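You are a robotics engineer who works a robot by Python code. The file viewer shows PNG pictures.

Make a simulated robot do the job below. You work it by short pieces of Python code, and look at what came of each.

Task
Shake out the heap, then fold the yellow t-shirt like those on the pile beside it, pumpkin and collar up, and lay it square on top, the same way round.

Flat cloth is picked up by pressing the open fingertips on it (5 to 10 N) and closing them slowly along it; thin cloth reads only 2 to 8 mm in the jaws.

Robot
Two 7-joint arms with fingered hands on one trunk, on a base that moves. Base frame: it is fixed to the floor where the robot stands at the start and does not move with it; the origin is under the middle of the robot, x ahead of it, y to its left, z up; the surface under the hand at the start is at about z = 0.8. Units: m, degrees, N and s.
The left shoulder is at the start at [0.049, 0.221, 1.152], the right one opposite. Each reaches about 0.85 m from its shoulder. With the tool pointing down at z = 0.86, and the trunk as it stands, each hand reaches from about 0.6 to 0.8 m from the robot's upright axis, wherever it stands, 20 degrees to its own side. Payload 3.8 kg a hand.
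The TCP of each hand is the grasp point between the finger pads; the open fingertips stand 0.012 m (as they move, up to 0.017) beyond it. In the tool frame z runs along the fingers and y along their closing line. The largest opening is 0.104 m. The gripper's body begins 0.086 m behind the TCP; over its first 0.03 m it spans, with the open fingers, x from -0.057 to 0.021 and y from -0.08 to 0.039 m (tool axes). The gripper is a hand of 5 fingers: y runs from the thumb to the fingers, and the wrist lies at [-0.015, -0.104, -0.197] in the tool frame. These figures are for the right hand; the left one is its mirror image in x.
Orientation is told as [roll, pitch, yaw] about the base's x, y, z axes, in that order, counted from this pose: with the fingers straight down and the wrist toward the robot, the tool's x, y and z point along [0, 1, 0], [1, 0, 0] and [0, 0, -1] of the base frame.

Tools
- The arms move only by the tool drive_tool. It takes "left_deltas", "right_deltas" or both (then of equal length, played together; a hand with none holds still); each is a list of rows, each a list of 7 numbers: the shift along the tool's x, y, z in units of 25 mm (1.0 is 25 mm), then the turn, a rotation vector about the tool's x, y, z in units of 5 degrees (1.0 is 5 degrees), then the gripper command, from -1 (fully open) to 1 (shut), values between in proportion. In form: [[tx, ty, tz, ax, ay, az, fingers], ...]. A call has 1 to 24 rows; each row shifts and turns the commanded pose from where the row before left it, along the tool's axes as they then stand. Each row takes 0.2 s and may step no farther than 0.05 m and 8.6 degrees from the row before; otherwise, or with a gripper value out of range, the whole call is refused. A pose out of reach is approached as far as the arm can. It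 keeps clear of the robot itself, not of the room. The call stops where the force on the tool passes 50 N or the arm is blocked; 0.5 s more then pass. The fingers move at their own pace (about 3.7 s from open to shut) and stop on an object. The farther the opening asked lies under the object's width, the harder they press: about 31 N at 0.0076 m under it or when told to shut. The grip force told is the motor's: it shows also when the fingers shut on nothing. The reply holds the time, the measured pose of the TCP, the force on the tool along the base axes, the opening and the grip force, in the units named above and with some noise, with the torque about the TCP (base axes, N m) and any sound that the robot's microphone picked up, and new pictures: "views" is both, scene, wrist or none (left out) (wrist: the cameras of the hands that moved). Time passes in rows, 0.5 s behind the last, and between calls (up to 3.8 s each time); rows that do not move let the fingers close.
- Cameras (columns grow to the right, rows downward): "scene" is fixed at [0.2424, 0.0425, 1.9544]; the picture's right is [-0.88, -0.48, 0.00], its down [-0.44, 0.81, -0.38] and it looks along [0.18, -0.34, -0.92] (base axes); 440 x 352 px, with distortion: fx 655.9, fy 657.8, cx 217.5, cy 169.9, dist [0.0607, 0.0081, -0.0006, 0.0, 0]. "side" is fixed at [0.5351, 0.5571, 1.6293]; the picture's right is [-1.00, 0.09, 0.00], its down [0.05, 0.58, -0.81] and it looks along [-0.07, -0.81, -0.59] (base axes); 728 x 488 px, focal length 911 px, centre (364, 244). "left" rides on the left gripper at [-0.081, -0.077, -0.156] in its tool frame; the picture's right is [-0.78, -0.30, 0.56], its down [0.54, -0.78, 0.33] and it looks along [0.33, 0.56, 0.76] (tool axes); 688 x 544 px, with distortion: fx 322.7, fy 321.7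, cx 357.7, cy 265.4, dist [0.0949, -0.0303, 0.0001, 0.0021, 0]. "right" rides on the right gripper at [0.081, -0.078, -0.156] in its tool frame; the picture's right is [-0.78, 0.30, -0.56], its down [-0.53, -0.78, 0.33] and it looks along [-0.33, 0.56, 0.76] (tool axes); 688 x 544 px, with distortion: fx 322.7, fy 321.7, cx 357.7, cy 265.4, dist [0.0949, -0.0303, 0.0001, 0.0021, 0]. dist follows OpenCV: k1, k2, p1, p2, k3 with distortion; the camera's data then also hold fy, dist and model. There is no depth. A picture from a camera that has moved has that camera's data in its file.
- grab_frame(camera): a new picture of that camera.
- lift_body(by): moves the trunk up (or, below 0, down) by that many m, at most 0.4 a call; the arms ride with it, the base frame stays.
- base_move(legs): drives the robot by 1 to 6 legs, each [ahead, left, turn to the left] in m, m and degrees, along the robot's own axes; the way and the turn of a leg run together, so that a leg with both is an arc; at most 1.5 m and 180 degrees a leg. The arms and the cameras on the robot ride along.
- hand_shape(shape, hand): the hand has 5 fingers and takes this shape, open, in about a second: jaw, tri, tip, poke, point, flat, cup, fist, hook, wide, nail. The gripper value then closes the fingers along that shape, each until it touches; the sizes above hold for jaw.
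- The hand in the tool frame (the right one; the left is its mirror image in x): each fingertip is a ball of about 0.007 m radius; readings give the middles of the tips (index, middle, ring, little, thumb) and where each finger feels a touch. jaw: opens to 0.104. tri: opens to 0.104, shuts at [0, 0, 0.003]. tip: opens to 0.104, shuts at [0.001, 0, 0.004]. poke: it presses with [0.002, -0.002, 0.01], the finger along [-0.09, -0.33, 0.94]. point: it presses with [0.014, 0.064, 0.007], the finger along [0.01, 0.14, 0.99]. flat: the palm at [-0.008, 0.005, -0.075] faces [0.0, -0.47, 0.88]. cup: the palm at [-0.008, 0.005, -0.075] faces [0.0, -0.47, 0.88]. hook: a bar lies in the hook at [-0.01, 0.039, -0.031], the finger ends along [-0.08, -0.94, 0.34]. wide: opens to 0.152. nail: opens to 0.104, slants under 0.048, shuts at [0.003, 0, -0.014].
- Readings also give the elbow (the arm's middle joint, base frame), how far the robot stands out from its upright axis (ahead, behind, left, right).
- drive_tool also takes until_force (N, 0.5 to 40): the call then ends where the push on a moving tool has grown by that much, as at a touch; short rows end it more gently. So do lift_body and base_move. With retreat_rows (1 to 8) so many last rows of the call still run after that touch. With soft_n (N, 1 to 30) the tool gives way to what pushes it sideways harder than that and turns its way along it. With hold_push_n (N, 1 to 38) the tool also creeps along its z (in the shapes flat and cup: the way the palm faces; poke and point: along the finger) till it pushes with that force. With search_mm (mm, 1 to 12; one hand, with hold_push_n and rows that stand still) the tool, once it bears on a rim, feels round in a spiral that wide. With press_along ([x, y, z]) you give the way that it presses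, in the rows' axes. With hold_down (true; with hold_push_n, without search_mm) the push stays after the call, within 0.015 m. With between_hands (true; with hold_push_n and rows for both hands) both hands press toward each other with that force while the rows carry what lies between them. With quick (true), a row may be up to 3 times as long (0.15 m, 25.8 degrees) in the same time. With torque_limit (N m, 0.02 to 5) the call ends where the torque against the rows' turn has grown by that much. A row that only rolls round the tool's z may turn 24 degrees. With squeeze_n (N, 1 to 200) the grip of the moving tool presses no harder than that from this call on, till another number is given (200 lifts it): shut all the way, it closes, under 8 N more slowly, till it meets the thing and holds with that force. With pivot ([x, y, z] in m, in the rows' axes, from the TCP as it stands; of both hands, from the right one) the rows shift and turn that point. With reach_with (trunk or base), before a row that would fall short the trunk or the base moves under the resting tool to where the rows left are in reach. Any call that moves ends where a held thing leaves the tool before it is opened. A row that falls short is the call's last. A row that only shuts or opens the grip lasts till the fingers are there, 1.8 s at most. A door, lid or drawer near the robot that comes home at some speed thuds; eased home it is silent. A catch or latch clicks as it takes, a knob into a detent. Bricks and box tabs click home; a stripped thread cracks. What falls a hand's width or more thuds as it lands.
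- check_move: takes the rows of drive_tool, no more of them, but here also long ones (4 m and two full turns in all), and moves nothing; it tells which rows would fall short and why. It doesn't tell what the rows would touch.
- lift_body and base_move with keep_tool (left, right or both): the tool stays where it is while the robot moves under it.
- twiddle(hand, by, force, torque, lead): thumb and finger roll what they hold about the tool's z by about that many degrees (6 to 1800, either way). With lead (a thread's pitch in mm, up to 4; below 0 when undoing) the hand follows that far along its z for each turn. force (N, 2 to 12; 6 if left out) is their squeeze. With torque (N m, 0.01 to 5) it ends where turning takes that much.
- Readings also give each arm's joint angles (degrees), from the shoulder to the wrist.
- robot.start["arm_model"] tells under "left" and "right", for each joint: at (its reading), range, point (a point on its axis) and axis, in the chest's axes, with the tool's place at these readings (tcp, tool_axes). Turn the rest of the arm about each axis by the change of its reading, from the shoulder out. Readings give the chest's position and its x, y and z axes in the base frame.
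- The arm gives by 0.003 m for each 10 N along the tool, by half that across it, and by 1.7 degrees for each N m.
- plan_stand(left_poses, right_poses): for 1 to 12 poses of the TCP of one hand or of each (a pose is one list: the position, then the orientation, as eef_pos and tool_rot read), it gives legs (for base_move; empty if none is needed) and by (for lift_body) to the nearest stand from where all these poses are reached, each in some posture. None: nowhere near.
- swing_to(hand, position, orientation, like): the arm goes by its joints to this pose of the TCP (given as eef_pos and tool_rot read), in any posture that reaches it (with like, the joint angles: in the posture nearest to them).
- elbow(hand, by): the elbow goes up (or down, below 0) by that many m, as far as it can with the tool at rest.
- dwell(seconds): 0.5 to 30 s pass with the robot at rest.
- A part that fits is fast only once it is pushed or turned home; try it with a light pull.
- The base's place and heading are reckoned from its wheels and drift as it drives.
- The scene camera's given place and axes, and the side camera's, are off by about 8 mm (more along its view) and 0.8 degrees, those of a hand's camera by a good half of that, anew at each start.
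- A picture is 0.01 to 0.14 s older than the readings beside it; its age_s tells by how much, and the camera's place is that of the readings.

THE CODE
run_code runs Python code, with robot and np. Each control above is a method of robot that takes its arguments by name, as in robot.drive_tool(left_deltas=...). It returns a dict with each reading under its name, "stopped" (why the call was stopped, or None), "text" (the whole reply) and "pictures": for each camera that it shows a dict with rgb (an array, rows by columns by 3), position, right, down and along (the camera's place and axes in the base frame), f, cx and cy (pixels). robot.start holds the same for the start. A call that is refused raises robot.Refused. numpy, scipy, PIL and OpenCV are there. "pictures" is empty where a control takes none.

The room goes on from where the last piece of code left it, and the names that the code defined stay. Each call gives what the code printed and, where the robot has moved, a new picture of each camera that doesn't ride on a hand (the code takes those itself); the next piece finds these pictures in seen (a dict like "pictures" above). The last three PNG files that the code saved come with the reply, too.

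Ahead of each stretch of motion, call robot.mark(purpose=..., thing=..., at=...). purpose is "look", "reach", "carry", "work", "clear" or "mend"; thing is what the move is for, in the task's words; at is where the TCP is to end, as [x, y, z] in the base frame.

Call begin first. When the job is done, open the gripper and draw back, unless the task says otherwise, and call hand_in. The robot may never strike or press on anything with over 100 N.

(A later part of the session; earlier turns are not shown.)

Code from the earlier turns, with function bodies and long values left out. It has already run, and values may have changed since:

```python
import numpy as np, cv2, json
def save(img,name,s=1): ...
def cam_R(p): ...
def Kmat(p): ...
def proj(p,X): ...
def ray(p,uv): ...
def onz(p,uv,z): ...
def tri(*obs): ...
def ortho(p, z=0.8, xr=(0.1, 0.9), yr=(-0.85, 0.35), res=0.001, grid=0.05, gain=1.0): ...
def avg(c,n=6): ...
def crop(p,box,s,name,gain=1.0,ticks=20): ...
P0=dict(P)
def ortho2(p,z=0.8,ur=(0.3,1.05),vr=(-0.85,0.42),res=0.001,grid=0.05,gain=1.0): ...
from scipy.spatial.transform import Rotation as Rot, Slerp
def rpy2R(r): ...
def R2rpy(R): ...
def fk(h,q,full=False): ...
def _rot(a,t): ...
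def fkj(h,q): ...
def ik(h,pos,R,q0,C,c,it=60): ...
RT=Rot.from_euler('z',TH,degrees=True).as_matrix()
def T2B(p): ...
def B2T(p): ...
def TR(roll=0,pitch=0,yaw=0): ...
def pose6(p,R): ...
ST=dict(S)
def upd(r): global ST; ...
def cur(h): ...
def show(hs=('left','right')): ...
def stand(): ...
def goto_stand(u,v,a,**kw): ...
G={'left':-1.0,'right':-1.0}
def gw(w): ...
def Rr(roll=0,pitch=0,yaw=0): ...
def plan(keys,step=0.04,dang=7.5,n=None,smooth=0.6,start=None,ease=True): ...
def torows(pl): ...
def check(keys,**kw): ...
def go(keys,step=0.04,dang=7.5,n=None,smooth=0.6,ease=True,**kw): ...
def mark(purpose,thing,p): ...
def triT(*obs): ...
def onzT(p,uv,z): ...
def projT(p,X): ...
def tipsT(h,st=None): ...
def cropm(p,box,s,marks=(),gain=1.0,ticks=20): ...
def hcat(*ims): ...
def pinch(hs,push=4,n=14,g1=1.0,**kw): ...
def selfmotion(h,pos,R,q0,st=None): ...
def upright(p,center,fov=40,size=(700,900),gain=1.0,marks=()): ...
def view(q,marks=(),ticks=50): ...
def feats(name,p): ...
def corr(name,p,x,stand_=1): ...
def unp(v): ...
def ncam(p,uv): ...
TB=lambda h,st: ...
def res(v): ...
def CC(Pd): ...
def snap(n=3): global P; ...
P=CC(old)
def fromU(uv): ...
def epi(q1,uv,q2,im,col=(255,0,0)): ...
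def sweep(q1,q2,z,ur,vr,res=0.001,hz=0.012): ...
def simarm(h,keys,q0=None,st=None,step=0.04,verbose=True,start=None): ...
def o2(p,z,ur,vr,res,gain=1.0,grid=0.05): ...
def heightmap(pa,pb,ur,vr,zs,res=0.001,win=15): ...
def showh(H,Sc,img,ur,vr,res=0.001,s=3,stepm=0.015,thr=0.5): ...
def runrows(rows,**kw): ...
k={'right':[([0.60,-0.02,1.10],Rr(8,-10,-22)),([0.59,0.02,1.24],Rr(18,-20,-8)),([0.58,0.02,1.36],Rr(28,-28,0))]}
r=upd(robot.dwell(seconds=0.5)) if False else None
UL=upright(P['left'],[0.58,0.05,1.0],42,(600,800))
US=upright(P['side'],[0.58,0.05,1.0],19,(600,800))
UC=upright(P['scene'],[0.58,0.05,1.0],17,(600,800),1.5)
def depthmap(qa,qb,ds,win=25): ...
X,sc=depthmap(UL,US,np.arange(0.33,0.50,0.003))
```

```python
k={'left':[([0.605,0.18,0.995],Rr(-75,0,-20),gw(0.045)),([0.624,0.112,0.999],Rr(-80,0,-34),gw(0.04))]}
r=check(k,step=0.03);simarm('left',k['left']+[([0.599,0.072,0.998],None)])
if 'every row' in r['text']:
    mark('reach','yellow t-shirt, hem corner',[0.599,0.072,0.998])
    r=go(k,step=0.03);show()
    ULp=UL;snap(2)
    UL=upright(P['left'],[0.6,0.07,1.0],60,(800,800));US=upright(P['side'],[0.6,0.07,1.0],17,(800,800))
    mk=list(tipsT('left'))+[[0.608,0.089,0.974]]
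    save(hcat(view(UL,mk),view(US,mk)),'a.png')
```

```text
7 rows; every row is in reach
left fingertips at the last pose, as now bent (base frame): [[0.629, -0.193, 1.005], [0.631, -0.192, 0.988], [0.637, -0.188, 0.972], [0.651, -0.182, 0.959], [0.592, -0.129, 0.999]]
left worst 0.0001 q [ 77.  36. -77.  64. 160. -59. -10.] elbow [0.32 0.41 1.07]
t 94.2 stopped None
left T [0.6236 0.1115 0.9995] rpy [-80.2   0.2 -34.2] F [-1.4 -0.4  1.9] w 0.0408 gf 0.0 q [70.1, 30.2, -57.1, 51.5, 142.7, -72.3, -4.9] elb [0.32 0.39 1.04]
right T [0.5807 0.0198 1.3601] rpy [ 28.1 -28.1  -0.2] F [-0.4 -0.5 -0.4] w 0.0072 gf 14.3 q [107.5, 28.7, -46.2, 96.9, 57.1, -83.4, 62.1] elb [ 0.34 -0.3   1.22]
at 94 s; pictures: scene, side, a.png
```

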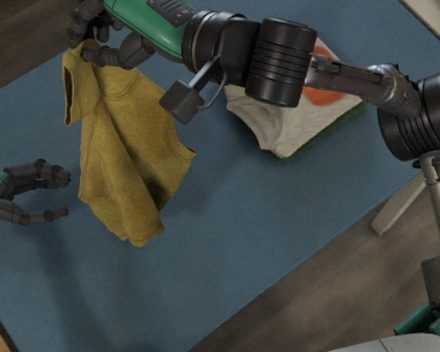

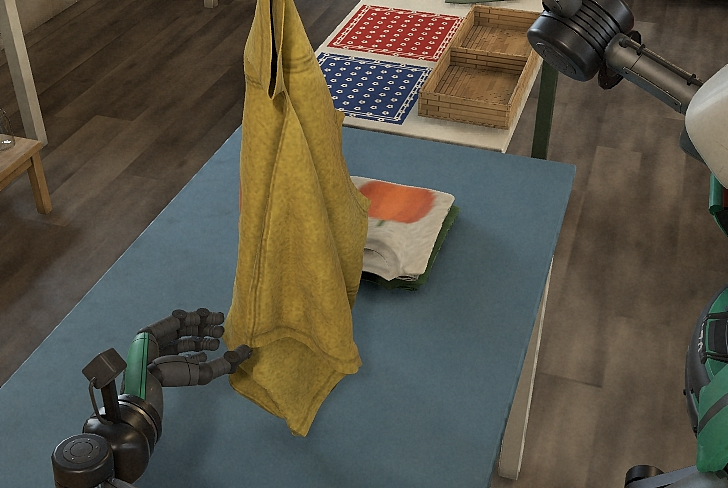

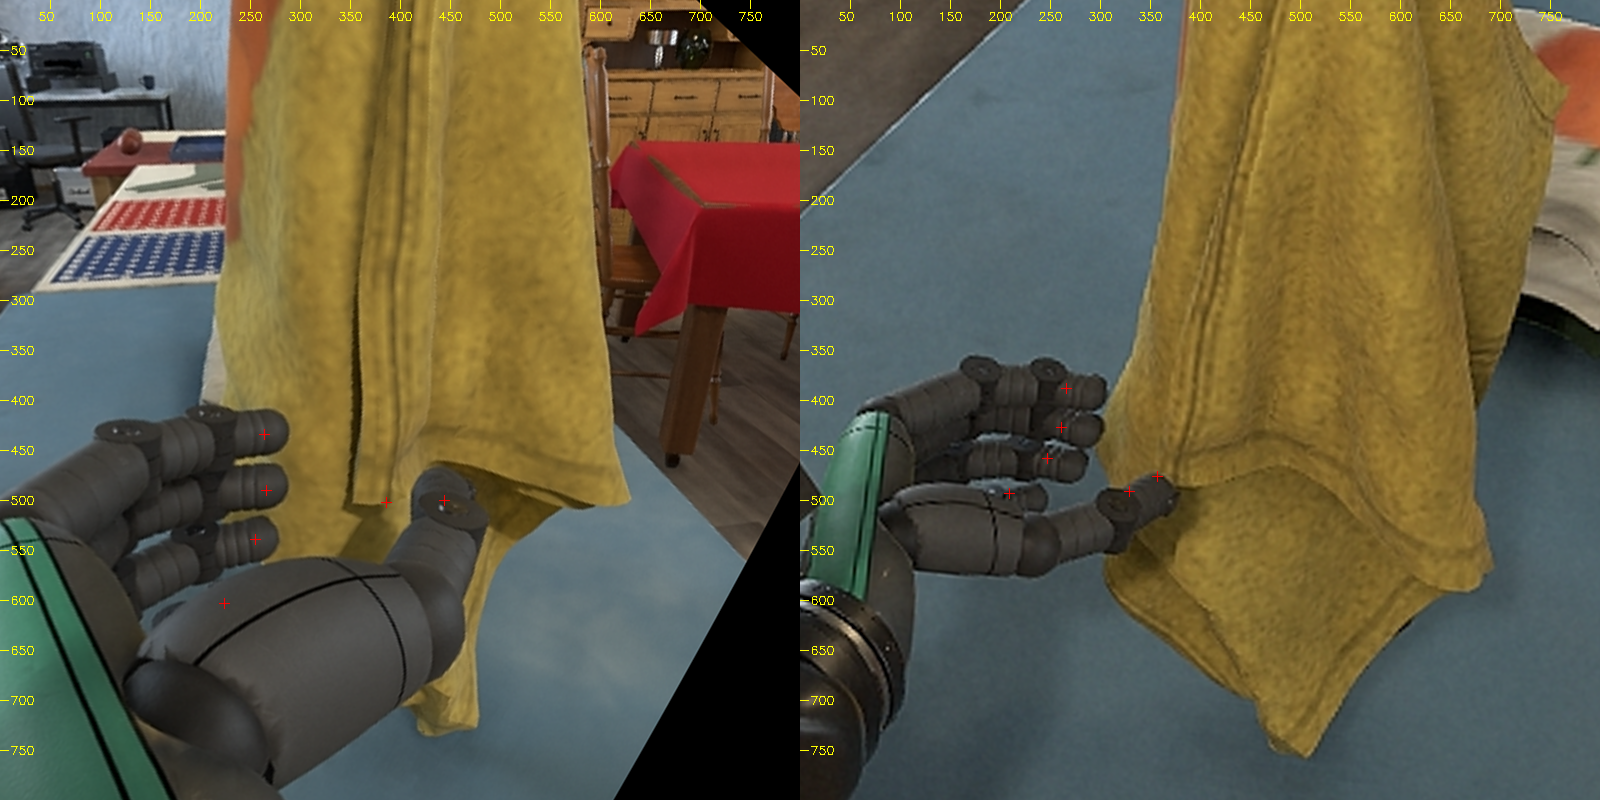

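```python
r=go({'left':[([0.598,0.069,0.998],None,gw(0.036))]},step=0.02);show(['left'])
snap(1)
UL=upright(P['left'],[0.6,0.07,1.0],60,(800,800));US=upright(P['side'],[0.6,0.07,1.0],17,(800,800))
mk=list(tipsT('left'))
save(hcat(view(UL,mk),view(US,mk)),'a.png')
```

```text
t 95.9 stopped None
left T [0.5983 0.0698 0.9974] rpy [-80.1   0.2 -34. ] F [-1.2 -1.   1.5] w 0.0372 gf 0.1 q [66.0, 32.5, -57.0, 64.5, 140.8, -63.2, -1.0] elb [0.31 0.4  1.03]
at 96 s; pictures: scene, side, a.png
```

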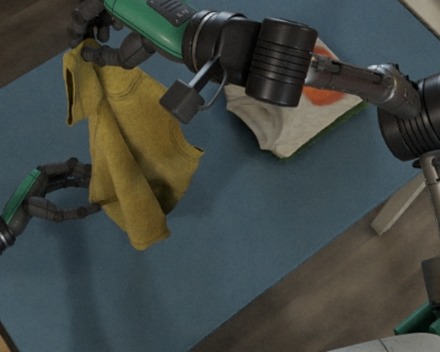

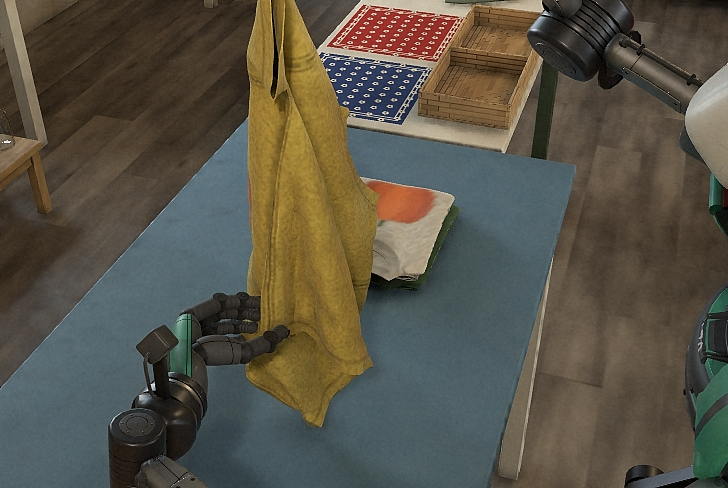

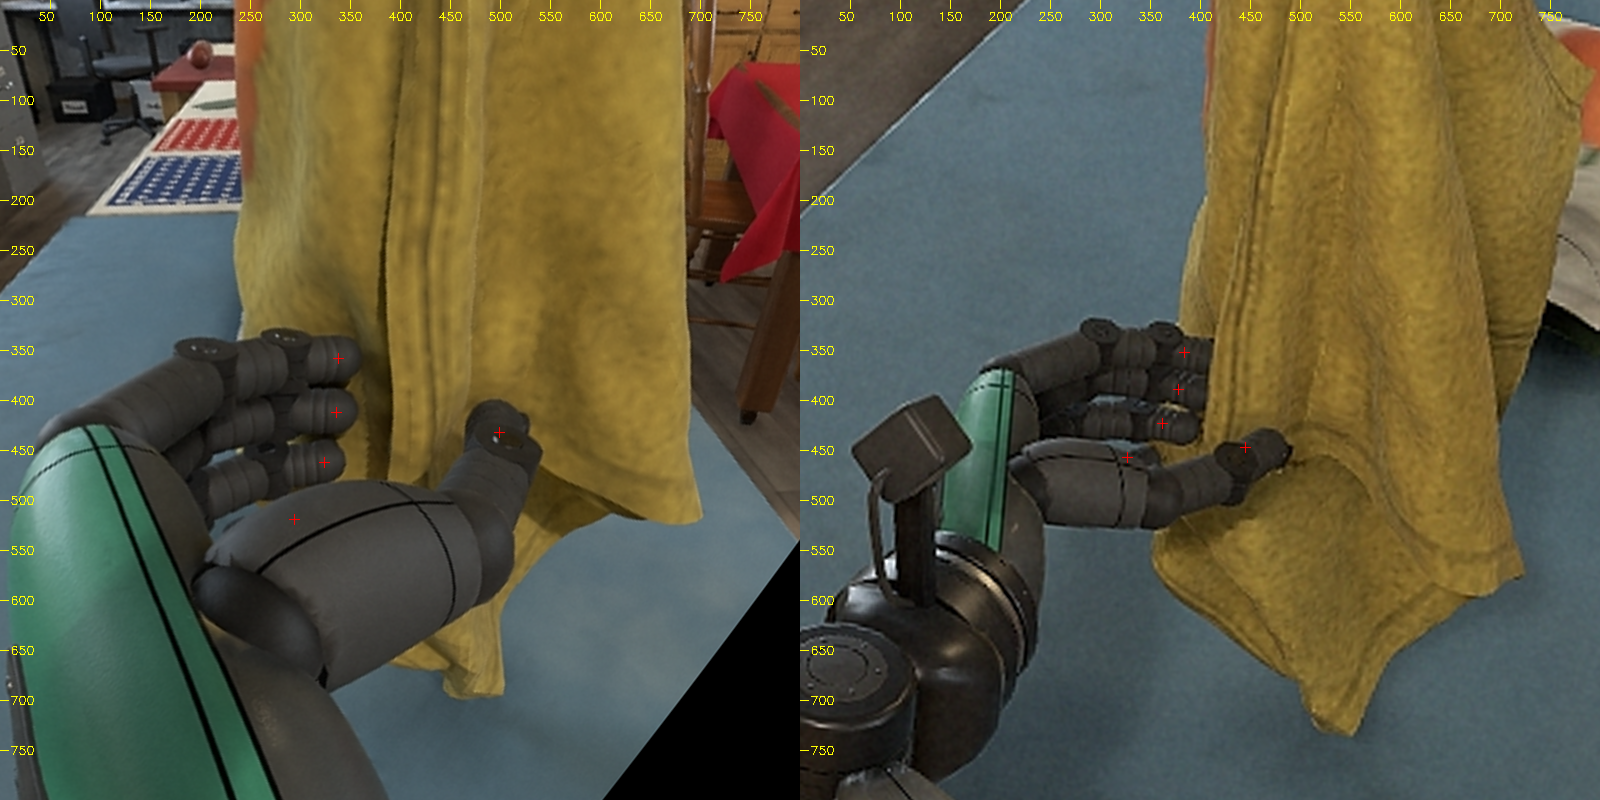

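```python
r=go({'left':[([0.597,0.067,0.999],None,gw(0.01))]},n=6,ease=False,squeeze_n=14)
r=runrows({'left':[[0,0,0,0,0,0,1.0]]},squeeze_n=14);show(['left']);print(ST['left_fingertips'])
snap(1)
UL=upright(P['left'],[0.6,0.07,1.0],60,(800,800));US=upright(P['side'],[0.6,0.07,1.0],17,(800,800))
mk=list(tipsT('left'))
save(hcat(view(UL,mk),view(US,mk)),'a.png')
```

```text
| left_mean force: [-1.2, -0.13, 1.75] | right_mean force: [-0.6, -0.22, -0.38]
t 101.2 stopped None
left T [0.5974 0.0664 0.999 ] rpy [-80.2   0.2 -34. ] F [-1.1 -0.6  1.8] w 0.0116 gf 14.3 q [66.0, 32.4, -57.0, 65.1, 140.6, -62.7, -0.6] elb [0.31 0.4  1.03]
[[-0.0055, 0.0118, 0.0032], [0.0113, 0.0121, 0.0031], [0.0272, 0.0089, -0.001], [0.0415, 0.0104, -0.0127], [-0.0006, -0.0035, 0.0007]]
at 101 s; pictures: scene, side, a.png
```

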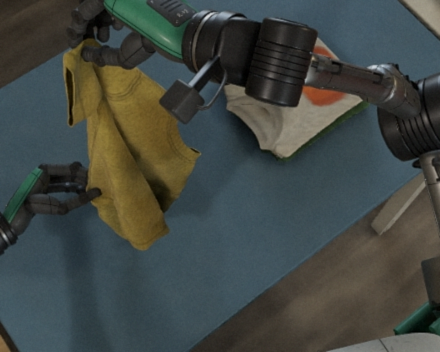

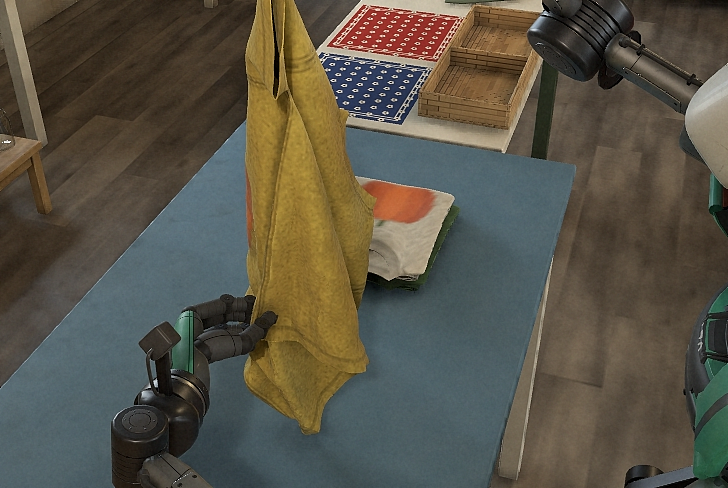

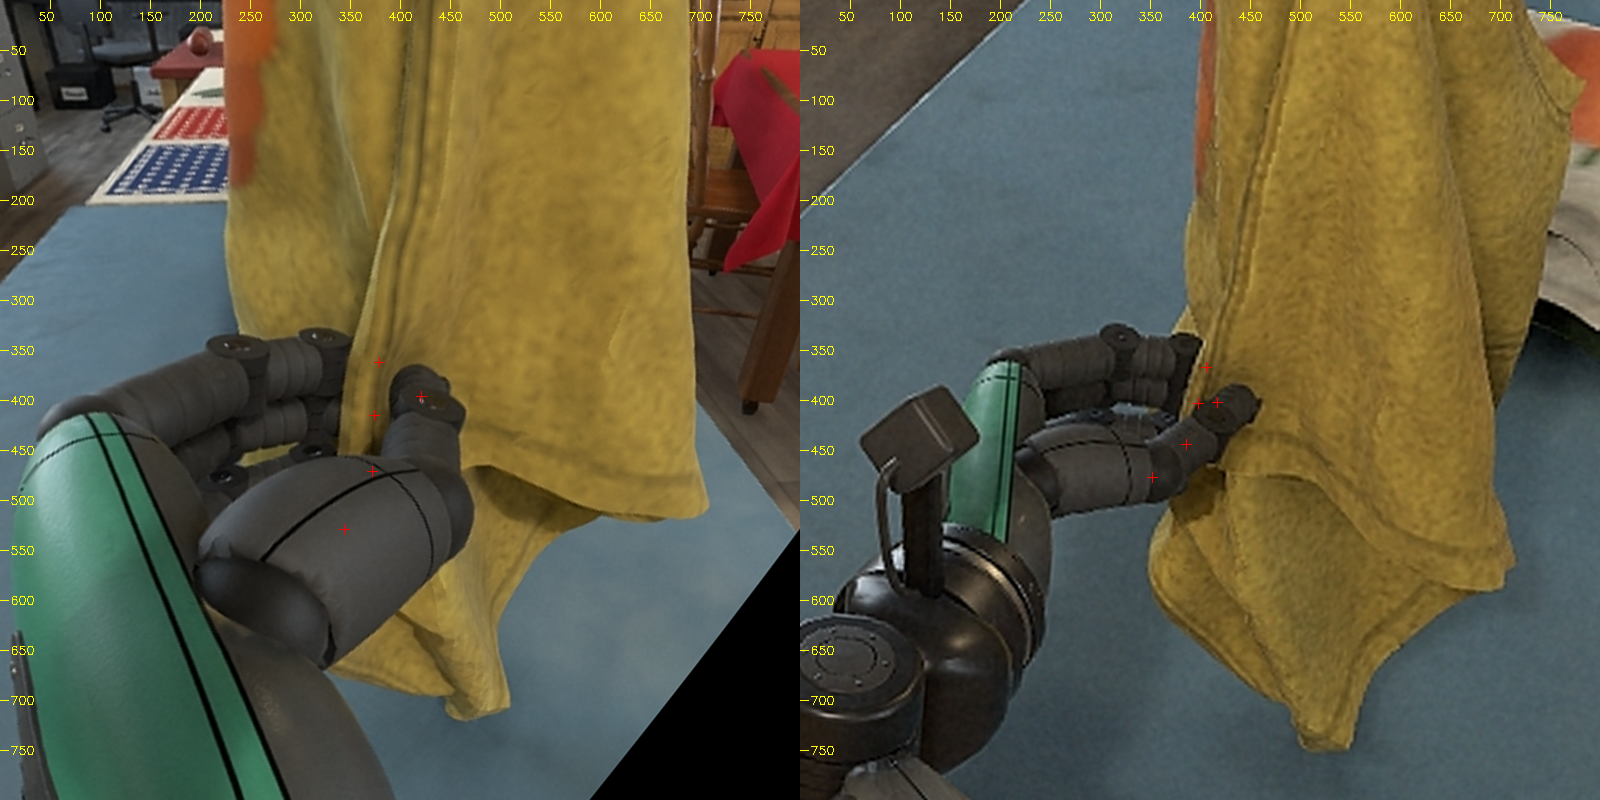

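```python
pl0,_=cur('left');pr0,_=cur('right')
c0_=(pl0+pr0)/2;c1_=np.array([0.47,0.072,1.285]);d0=(pl0-pr0);d1=np.array([0,0.342,-0.07])
kl=[];kr=[]
SL=Slerp([0,1],Rot.from_matrix([cur('left')[1],Rr(-22,-15,0)]));SR=Slerp([0,1],Rot.from_matrix([cur('right')[1],Rr(50,-10,0)]))
for t in np.linspace(0,1,6)[1:]:
    a0,a1=d0/np.linalg.norm(d0),d1/np.linalg.norm(d1);om=np.arccos(a0@a1);d=(np.sin((1-t)*om)*a0+np.sin(t*om)*a1)/np.sin(om)*(0.349+0.01*(1-t)**3)
    cc=c0_+(c1_-c0_)*t
    kl.append((cc+d/2,SL(t).as_matrix(),1));kr.append((cc-d/2,SR(t).as_matrix(),1))
print(np.array([k[0] for k in kl]).round(3),np.array([k[0] for k in kr]).round(3))
check({'left':kl,'right':kr})
ll=[([0.37,0.243,1.20],Rr(-30,0,0)),([0.42,0.243,1.10],Rr(-25,5,0)),([0.55,0.243,0.98],Rr(-15,5,0)),([0.68,0.243,0.83],Rr(0,0,0))]
lr=[([0.37,-0.10,1.27],Rr(55,0,0)),([0.43,-0.10,1.17],Rr(50,5,0)),([0.58,-0.10,1.04],Rr(40,5,-10)),([0.75,-0.10,0.83],Rr(20,0,-25))]
for n_ in range(0,5):
    simarm('left',kl+ll[:n_]);simarm('right',kr+lr[:n_])
check({'left':kl+ll,'right':kr+lr})
print('leg foot',onzT(P0['scene'],(378,234),0.0),'belly',[B2T(P['side']['position']+ray(P['side'],(686,370))*d).round(2) for d in (0.8,0.9,1.0)])
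```

```text
[[0.572 0.114 1.036]
 [0.547 0.157 1.079]
 [0.522 0.194 1.131]
 [0.496 0.223 1.188]
 [0.47  0.243 1.25 ]] [[ 0.558 -0.016  1.365]
 [ 0.536 -0.048  1.364]
 [ 0.514 -0.073  1.355]
 [ 0.492 -0.091  1.34 ]
 [ 0.47  -0.099  1.32 ]]
11 rows; every row is in reach
left fingertips at the last pose, as now bent (base frame): [[0.535, 0.014, 1.252], [0.543, 0.027, 1.246], [0.547, 0.043, 1.242], [0.555, 0.06, 1.248], [0.524, 0.024, 1.249]]
right fingertips at the last pose, as now bent (base frame): [[0.399, -0.285, 1.324], [0.395, -0.295, 1.311], [0.386, -0.306, 1.3], [0.381, -0.325, 1.297], [0.383, -0.283, 1.322]]
left worst 0.0001 q [107.  75. -52. 123.  91. -79.  57.] elbow [0.18 0.54 1.19]
right worst 0.0 q [ 83.  54. -18. 116.  90. -84.  71.] elbow [ 0.26 -0.41  1.13]
left worst 0.0001 q [106.  92. -49. 135. 114. -78.  61.] elbow [0.09 0.56 1.17]
right worst 0.0001 q [ 59.  67.   7. 134. 106. -82.  84.] elbow [ 0.19 -0.45  1.1 ]
left worst 0.0001 q [ 95.  89. -60. 136.  99. -71.  59.] elbow [0.11 0.56 1.16]
right worst 0.0001 q [ 43.  64.   2. 134.  95. -78.  74.] elbow [ 0.18 -0.44  1.06]
left worst 0.0001 q [ 85.  68. -72. 115.  73. -67.  54.] elbow [0.22 0.52 1.13]
right worst 0.0001 q [ 52.  52. -28. 115.  65. -72.  68.] elbow [ 0.24 -0.4   1.03]
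left worst 0.0001 q [ 79.  42. -83.  82.  49. -55.  49.] elbow [0.31 0.44 1.08]
right worst 0.0001 q [ 62.  23. -51.  64.  29. -59.  66.] elbow [ 0.32 -0.27  1.01]
29 rows; every row is in reach
left fingertips at the last pose, as now bent (base frame): [[0.729, -0.074, 0.828], [0.736, -0.058, 0.828], [0.739, -0.042, 0.831], [0.747, -0.029, 0.843], [0.717, -0.064, 0.831]]
right fingertips at the last pose, as now bent (base frame): [[0.652, -0.408, 0.828], [0.638, -0.417, 0.822], [0.622, -0.424, 0.82], [0.61, -0.439, 0.826], [0.639, -0.399, 0.83]]
leg foot [ 0.3877 -0.6156  0.    ] belly [array([0.18, 0.13, 1.11]), array([0.17, 0.05, 1.05]), array([ 0.16, -0.02,  0.98])]
at 102 s; pictures: scene, side
```

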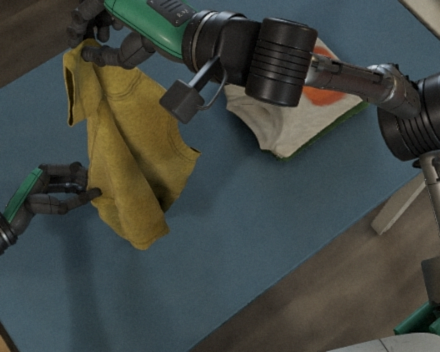

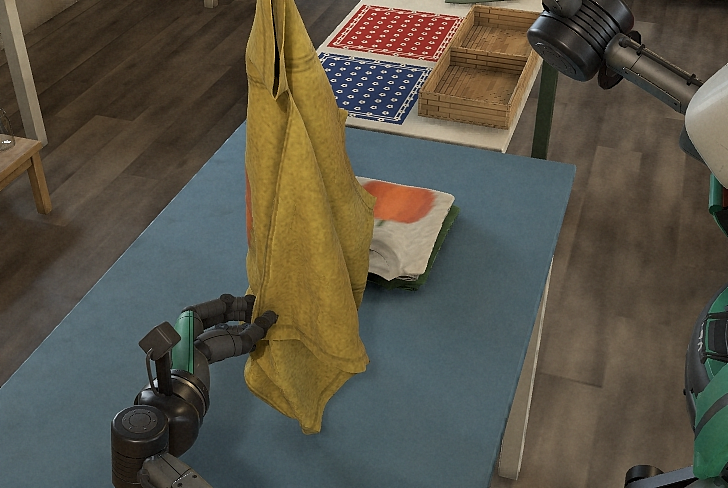

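```python
mark('work','yellow t-shirt (shake out)',kl[-1][0])
r=go({'left':kl,'right':kr},step=0.035,dang=6);show();print(ST['left_fingertips'],ST['right_fingertips'])
snap(1)
save(hcat(P['left']['rgb'],P['right']['rgb']),'a.png')
```

```text
t 105.1 stopped None
left T [0.4684 0.2424 1.2497] rpy [-21.9 -15.4  -0.1] F [-0.7  0.1 -0.1] w 0.0082 gf 14.0 q [105.5, 74.7, -49.3, 123.7, 90.7, -79.7, 57.1] elb [0.18 0.54 1.18]
right T [ 0.4698 -0.0993  1.3206] rpy [ 50.  -10.    0.3] F [ 0.2 -0.8  0. ] w 0.0072 gf 13.6 q [83.6, 54.4, -18.3, 115.4, 90.6, -83.7, 70.3] elb [ 0.26 -0.41  1.13]
[[-0.0059, 0.0124, 0.0044], [0.0106, 0.0114, 0.0034], [0.0273, 0.0058, 0.0001], [0.042, 0.0083, -0.0122], [-0.0004, -0.0031, 0.0]] [[0.0058, 0.0117, 0.0041], [-0.0117, 0.0096, 0.0042], [-0.0285, 0.005, 0.0], [-0.0424, 0.0077, -0.0127], [0.0035, -0.003, -0.0002]]
at 105 s; pictures: scene, side, a.png
```

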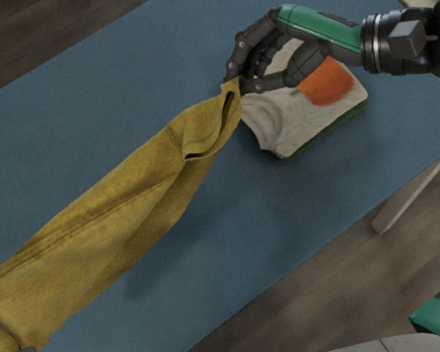

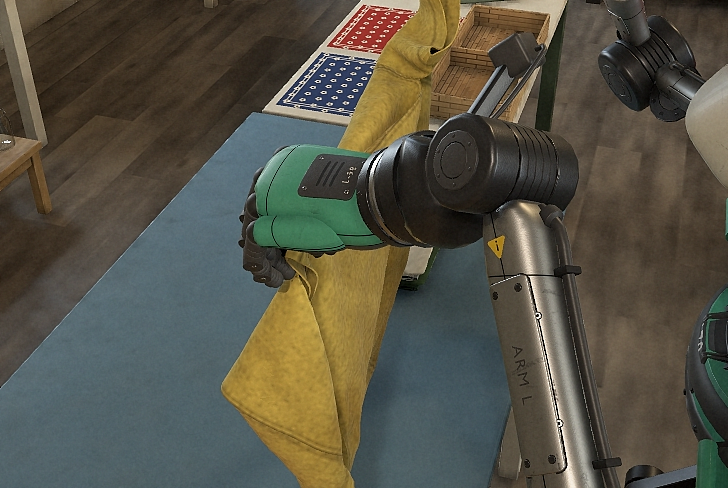

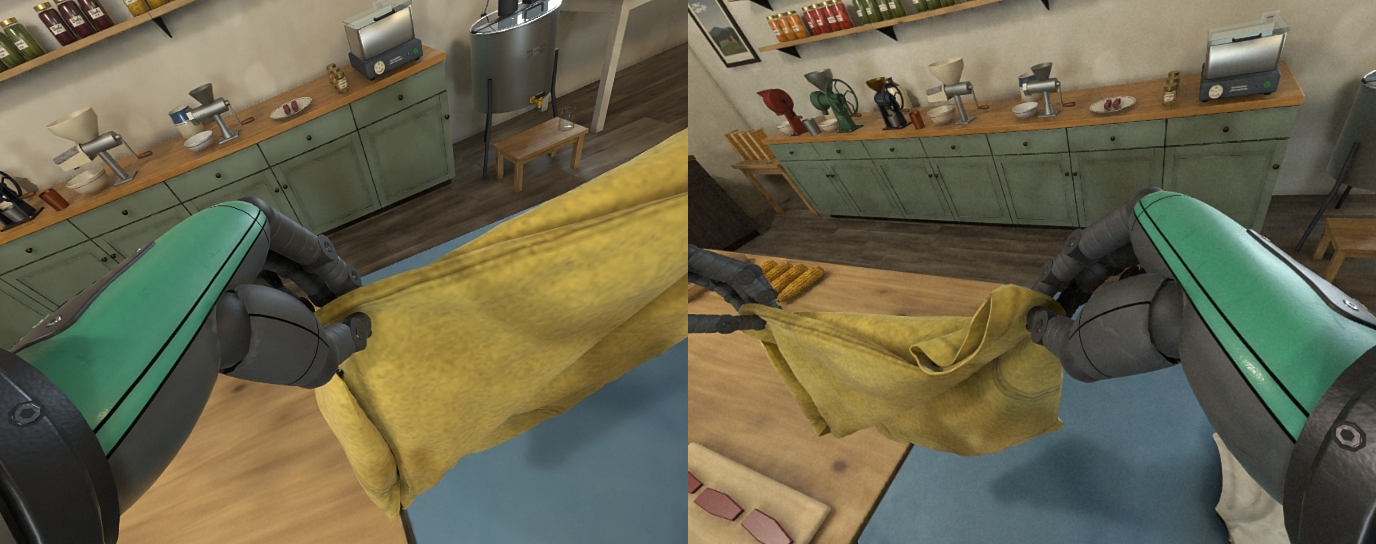

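```python
def shiftrows(hs,ds):
    return {h:[[float(x) for x in np.r_[cur(h)[1].T@np.array(d)/0.025,0,0,0,G[h]]] for d in ds] for h in hs}
before=P
mark('work','yellow t-shirt (shake out)',cur('left')[0])
ds=[[0.015,0,0.06],[-0.015,0,-0.075],[0.015,0,0.075],[-0.015,0,-0.075],[0.015,0,0.075],[-0.015,0,-0.06],[0,0,0],[0,0,0]]
r=runrows(shiftrows(['left','right'],ds),quick=True);show();print(ST['left_fingertips'],ST['right_fingertips'])
snap(1)
save(hcat(crop(before['right'],(0,260,420,480),2,None),crop(P['right'],(0,260,420,480),2,None)),'a.png')
save(P['left']['rgb'],'b.png',1.3)
```

```text
| left_mean force: [-0.46, 0.15, -0.52] | right_mean force: [-0.23, -0.25, -0.26]
t 107.3 stopped None
left T [0.4686 0.2422 1.2494] rpy [-22.  -15.3  -0.2] F [-0.5  0.1 -0.1] w 0.0082 gf 13.7 q [104.1, 74.2, -47.7, 123.6, 90.5, -80.3, 57.1] elb [0.18 0.54 1.18]
right T [ 0.4696 -0.0991  1.3203] rpy [ 49.9 -10.    0.3] F [ 0.1 -0.6  0.3] w 0.0072 gf 14.1 q [83.6, 54.1, -18.0, 115.4, 90.4, -84.2, 70.3] elb [ 0.27 -0.41  1.13]
[[-0.0059, 0.0124, 0.0044], [0.0106, 0.0114, 0.0034], [0.0273, 0.0058, 0.0001], [0.042, 0.0083, -0.0122], [-0.0004, -0.0031, 0.0]] [[0.0058, 0.0117, 0.0041], [-0.0117, 0.0096, 0.0042], [-0.0285, 0.005, 0.0], [-0.0424, 0.0077, -0.0127], [0.0035, -0.003, -0.0002]]
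at 107 s; pictures: scene, side, a.png, b.png
```

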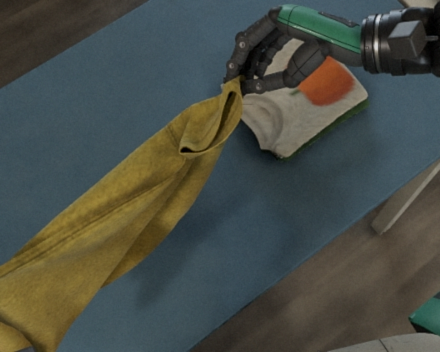

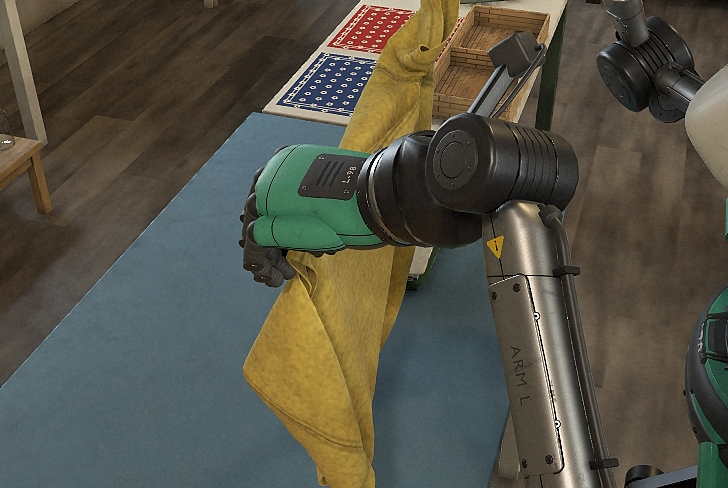

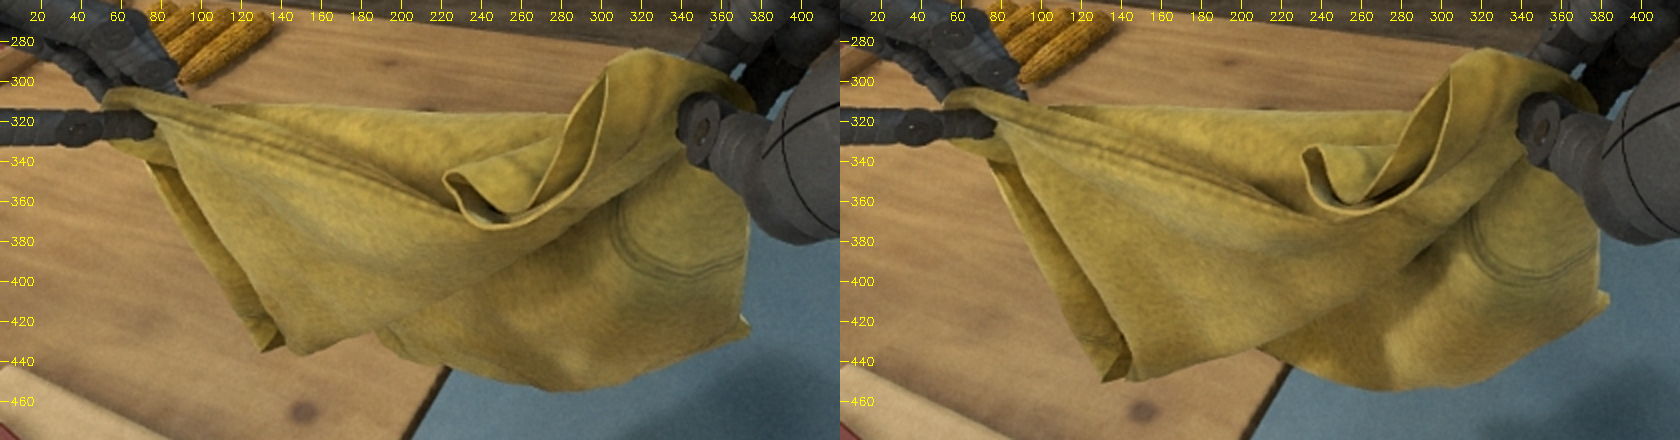

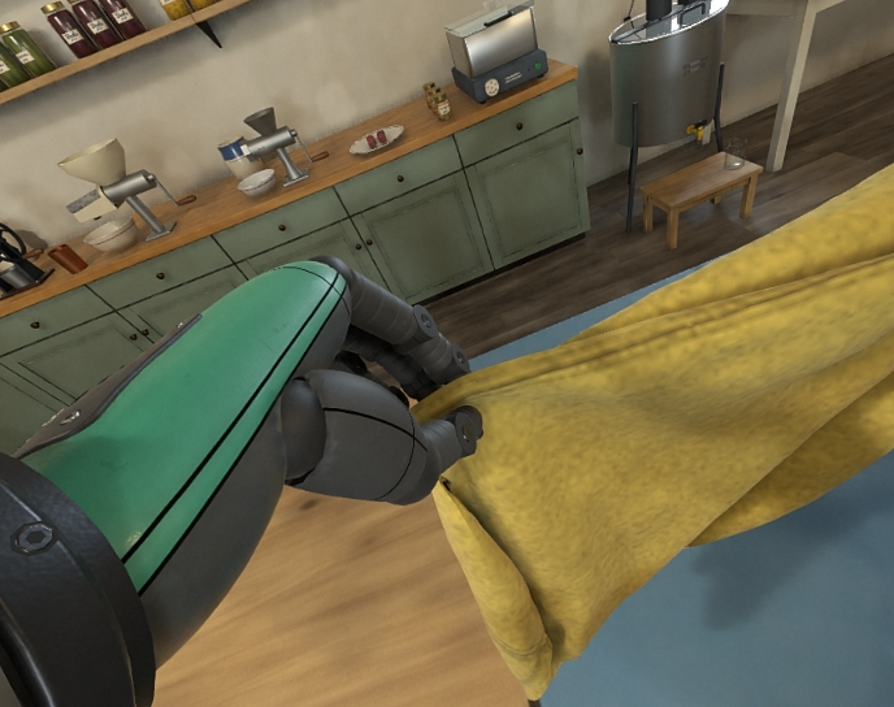

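```python
snap(1)
UC=upright(P['scene'],[0.47,0.07,1.15],36,(900,800),1.5);UR=upright(P['right'],[0.47,0.07,1.15],70,(900,800))
save(hcat(view(UC),view(UR)),'a.png')
US=upright(P['side'],[0.47,0.1,1.1],36,(600,800));UL=upright(P['left'],[0.47,0.1,1.15],90,(900,800))
save(hcat(view(US),view(UL)),'b.png')
```

```text
at 109 s; pictures: a.png, b.png
```

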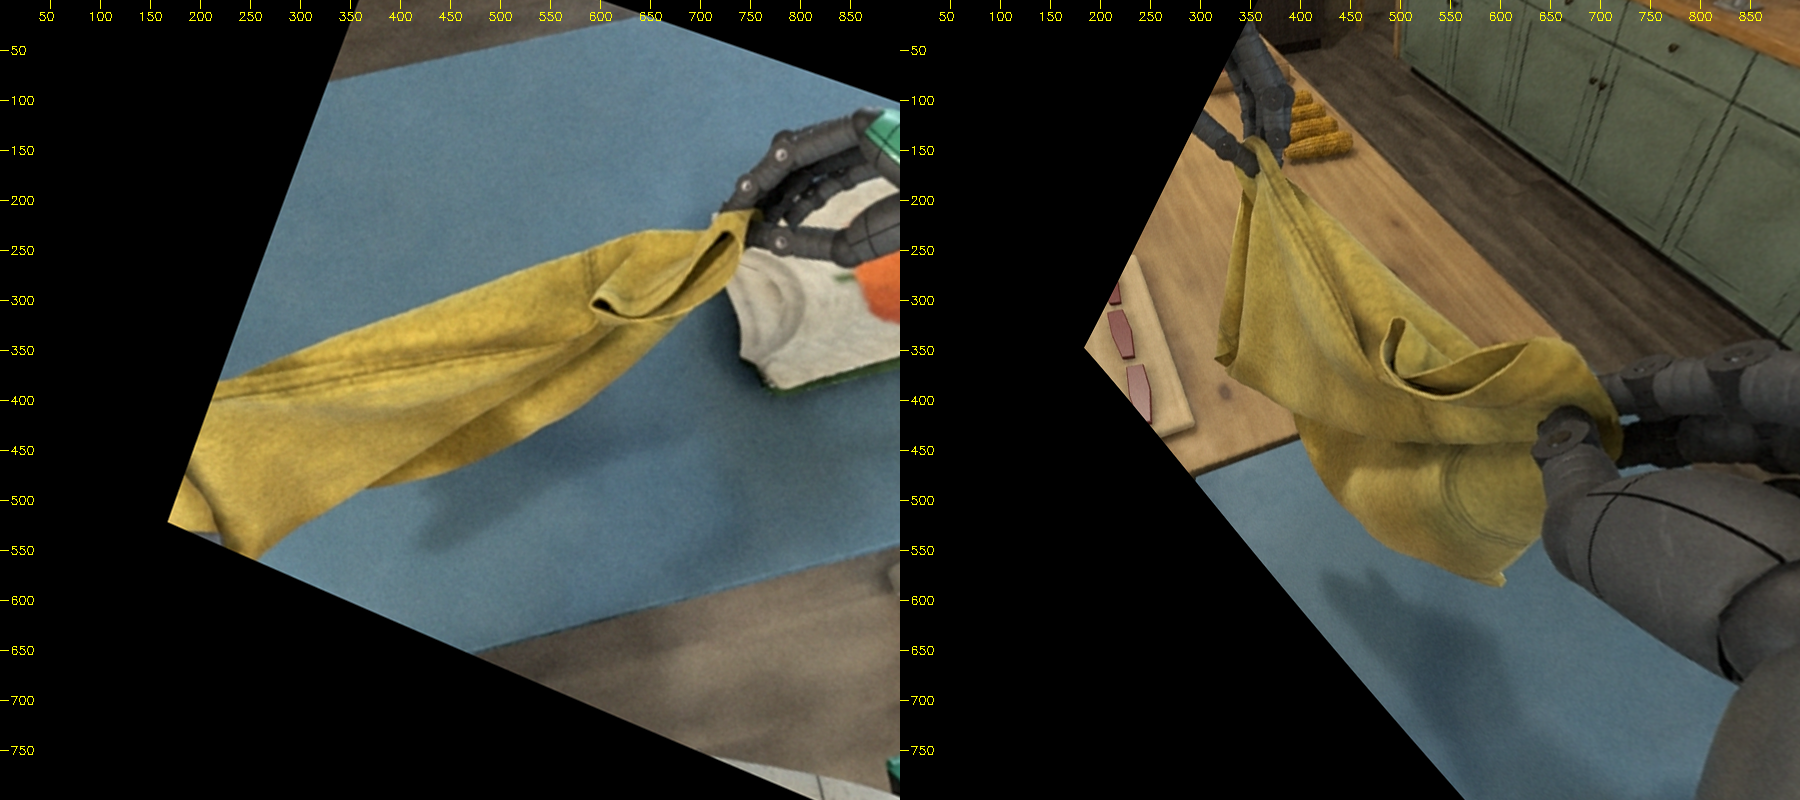

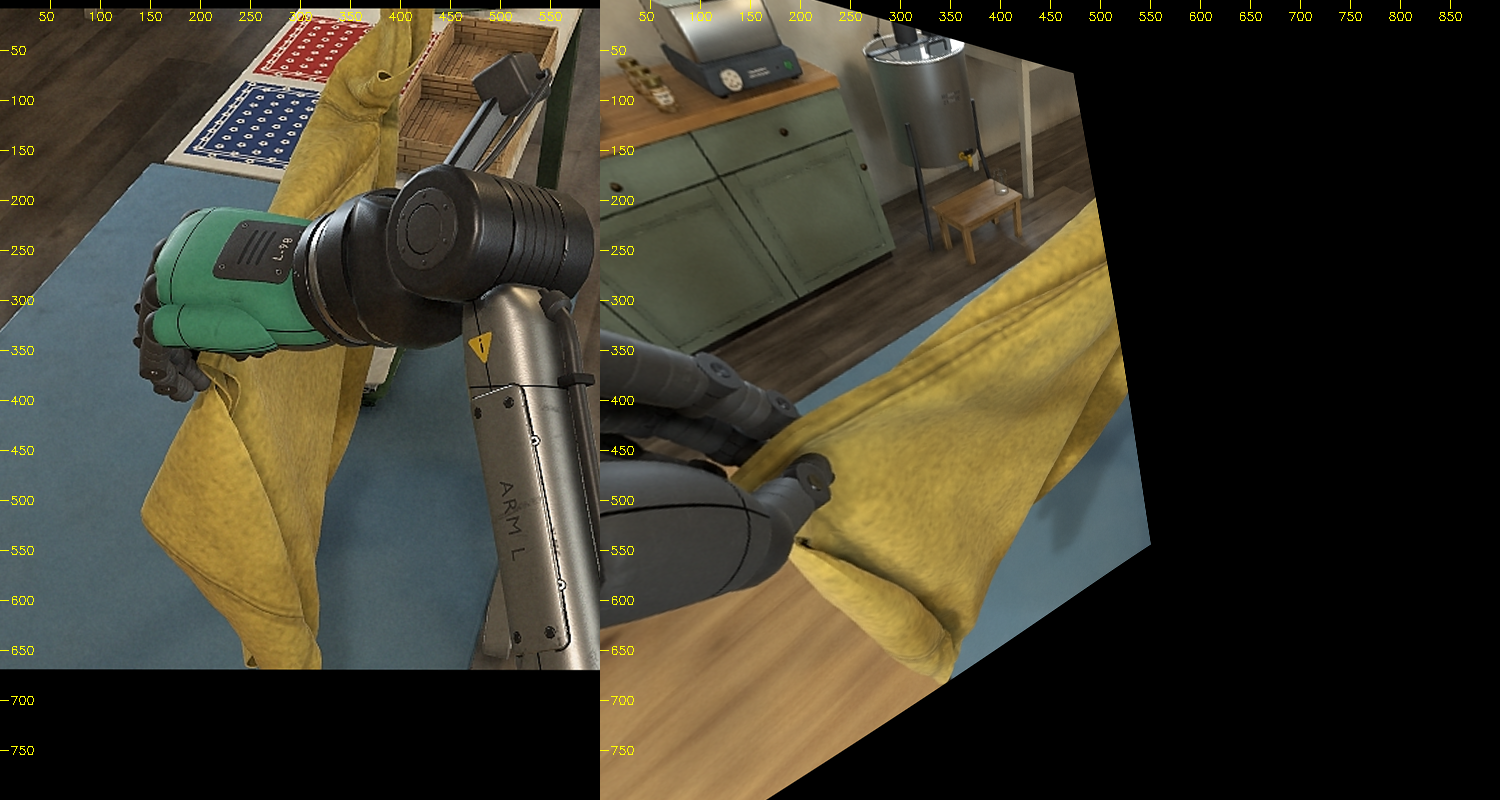

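```python
def arcpath(pl1,pr1,Rl1,Rr1,n=5,L=None):
    pl0,Rl0=cur('left');pr0,Rr0=cur('right');pl1=np.array(pl1);pr1=np.array(pr1)
    c0_,c1_=(pl0+pr0)/2,(pl1+pr1)/2;d0,d1=pl0-pr0,pl1-pr1;L0,L1=np.linalg.norm(d0),np.linalg.norm(d1)
    SL=Slerp([0,1],Rot.from_matrix([Rl0,Rl1]));SR=Slerp([0,1],Rot.from_matrix([Rr0,Rr1]));kl=[];kr=[]
    a0,a1=d0/L0,d1/L1;om=max(1e-4,np.arccos(np.clip(a0@a1,-1,1)))
    for t in np.linspace(0,1,n+1)[1:]:
        d=(np.sin((1-t)*om)*a0+np.sin(t*om)*a1)/np.sin(om)*(L0+(L1-L0)*t if (L is None or t==1) else L);cc=c0_+(c1_-c0_)*t
        kl.append((cc+d/2,SL(t).as_matrix()));kr.append((cc-d/2,SR(t).as_matrix()))
    return {'left':kl,'right':kr}
k=arcpath([0.505,0.04,1.003],[0.52,-0.03,1.36],Rr(-80,0,-30),Rr(28,-28,0),L=0.35)
r=check(k,step=0.035,dang=6)
if 'every row' in r['text']:
    mark('mend','yellow t-shirt, hem corner (extra fold caught)',[0.505,0.04,1.003])
    r=go(k,step=0.035,dang=6);show()
    snap(1)
    UL=upright(P['left'],[0.51,0.04,1.0],66,(800,800));US=upright(P['side'],[0.51,0.04,1.0],20,(800,800))
    save(hcat(view(UL),view(US)),'a.png')
```

```text
13 rows; every row is in reach
left fingertips at the last pose, as now bent (base frame): [[0.48, -0.187, 1.008], [0.482, -0.184, 0.991], [0.484, -0.176, 0.976], [0.497, -0.17, 0.964], [0.475, -0.172, 1.004]]
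right fingertips at the last pose, as now bent (base frame): [[0.473, -0.243, 1.365], [0.469, -0.257, 1.357], [0.46, -0.272, 1.35], [0.453, -0.289, 1.355], [0.459, -0.241, 1.36]]
t 112.4 stopped None
left T [0.5061 0.0412 1.0029] rpy [-79.9   0.1 -29.9] F [-0.6 -0.5  1.9] w 0.008 gf 14.3 q [56.5, 48.1, -58.3, 98.8, 138.6, -41.5, 7.2] elb [0.25 0.47 1.02]
right T [ 0.5205 -0.0295  1.3605] rpy [ 28.4 -28.   -0.3] F [-0.6 -0.3 -0.1] w 0.0072 gf 14.4 q [105.7, 38.7, -39.8, 109.2, 64.5, -88.8, 64.4] elb [ 0.32 -0.35  1.21]
at 112 s; pictures: scene, side, a.png
```

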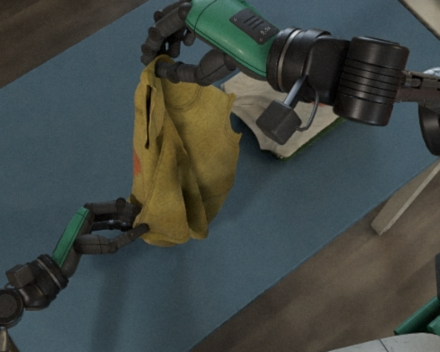

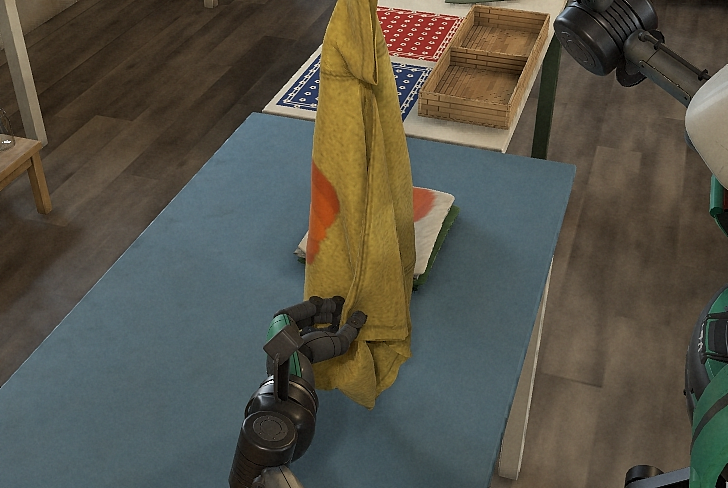

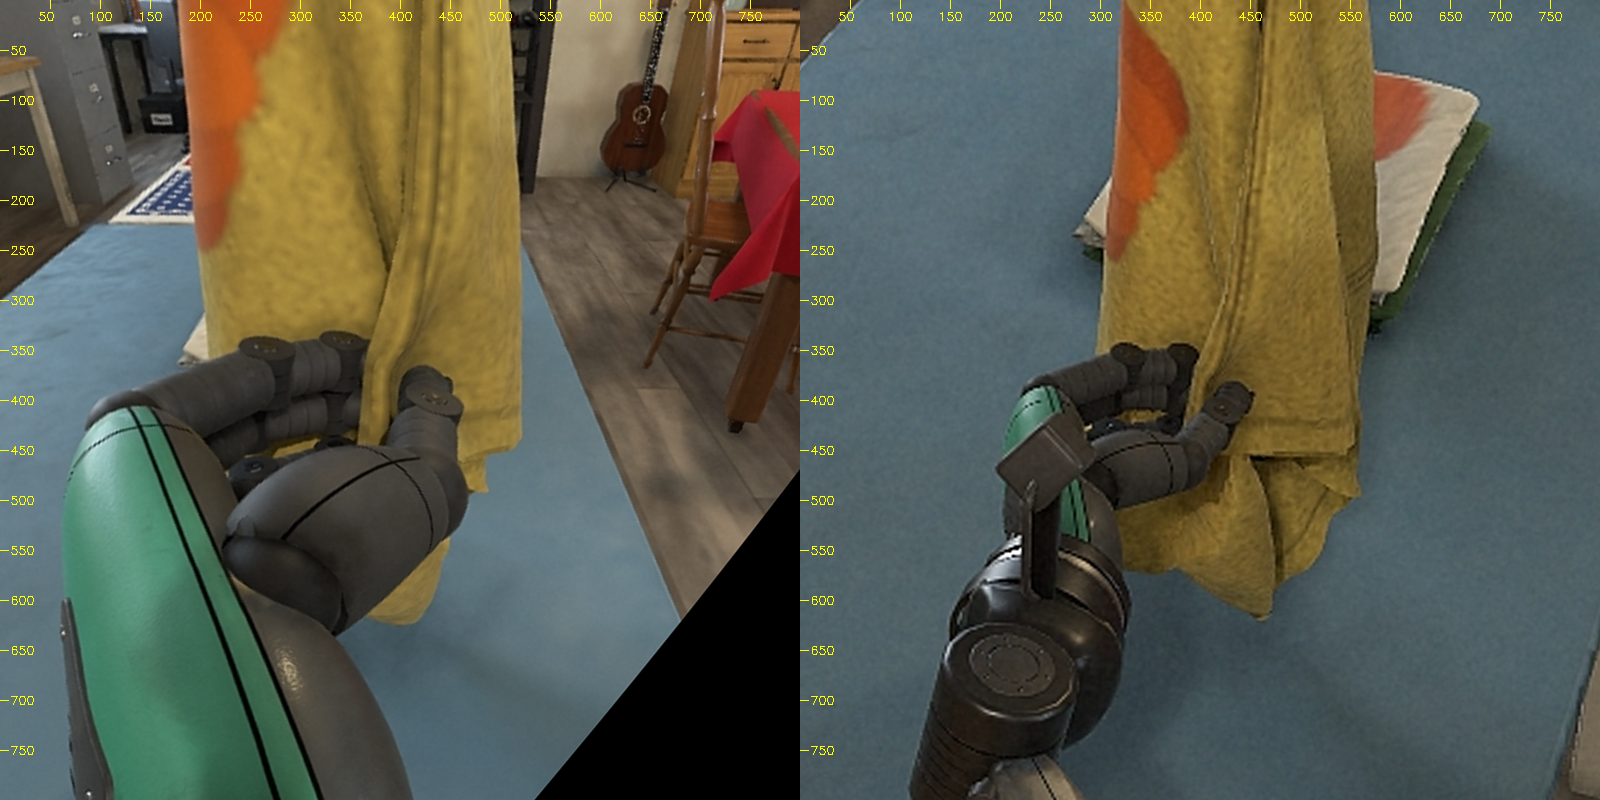

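```python
r=runrows({'left':[[0,0,0,0,0,0,gw(0.028)]]*2});show(['left'])
snap(1)
UL=upright(P['left'],[0.51,0.04,1.0],66,(800,800));US=upright(P['side'],[0.51,0.04,1.0],20,(800,800))
save(hcat(view(UL),view(US)),'a.png')
```

```text
| left_mean force: [-0.79, -0.11, 1.85] | right_mean force: [-0.59, 0.06, -0.4]
t 117.4 stopped None
left T [0.5065 0.0412 1.0029] rpy [-79.9   0.1 -29.8] F [-0.7 -0.4  1.8] w 0.0276 gf 0.1 q [56.5, 48.1, -58.3, 98.8, 138.6, -41.4, 7.3] elb [0.25 0.47 1.02]
at 118 s; pictures: scene, side, a.png
```

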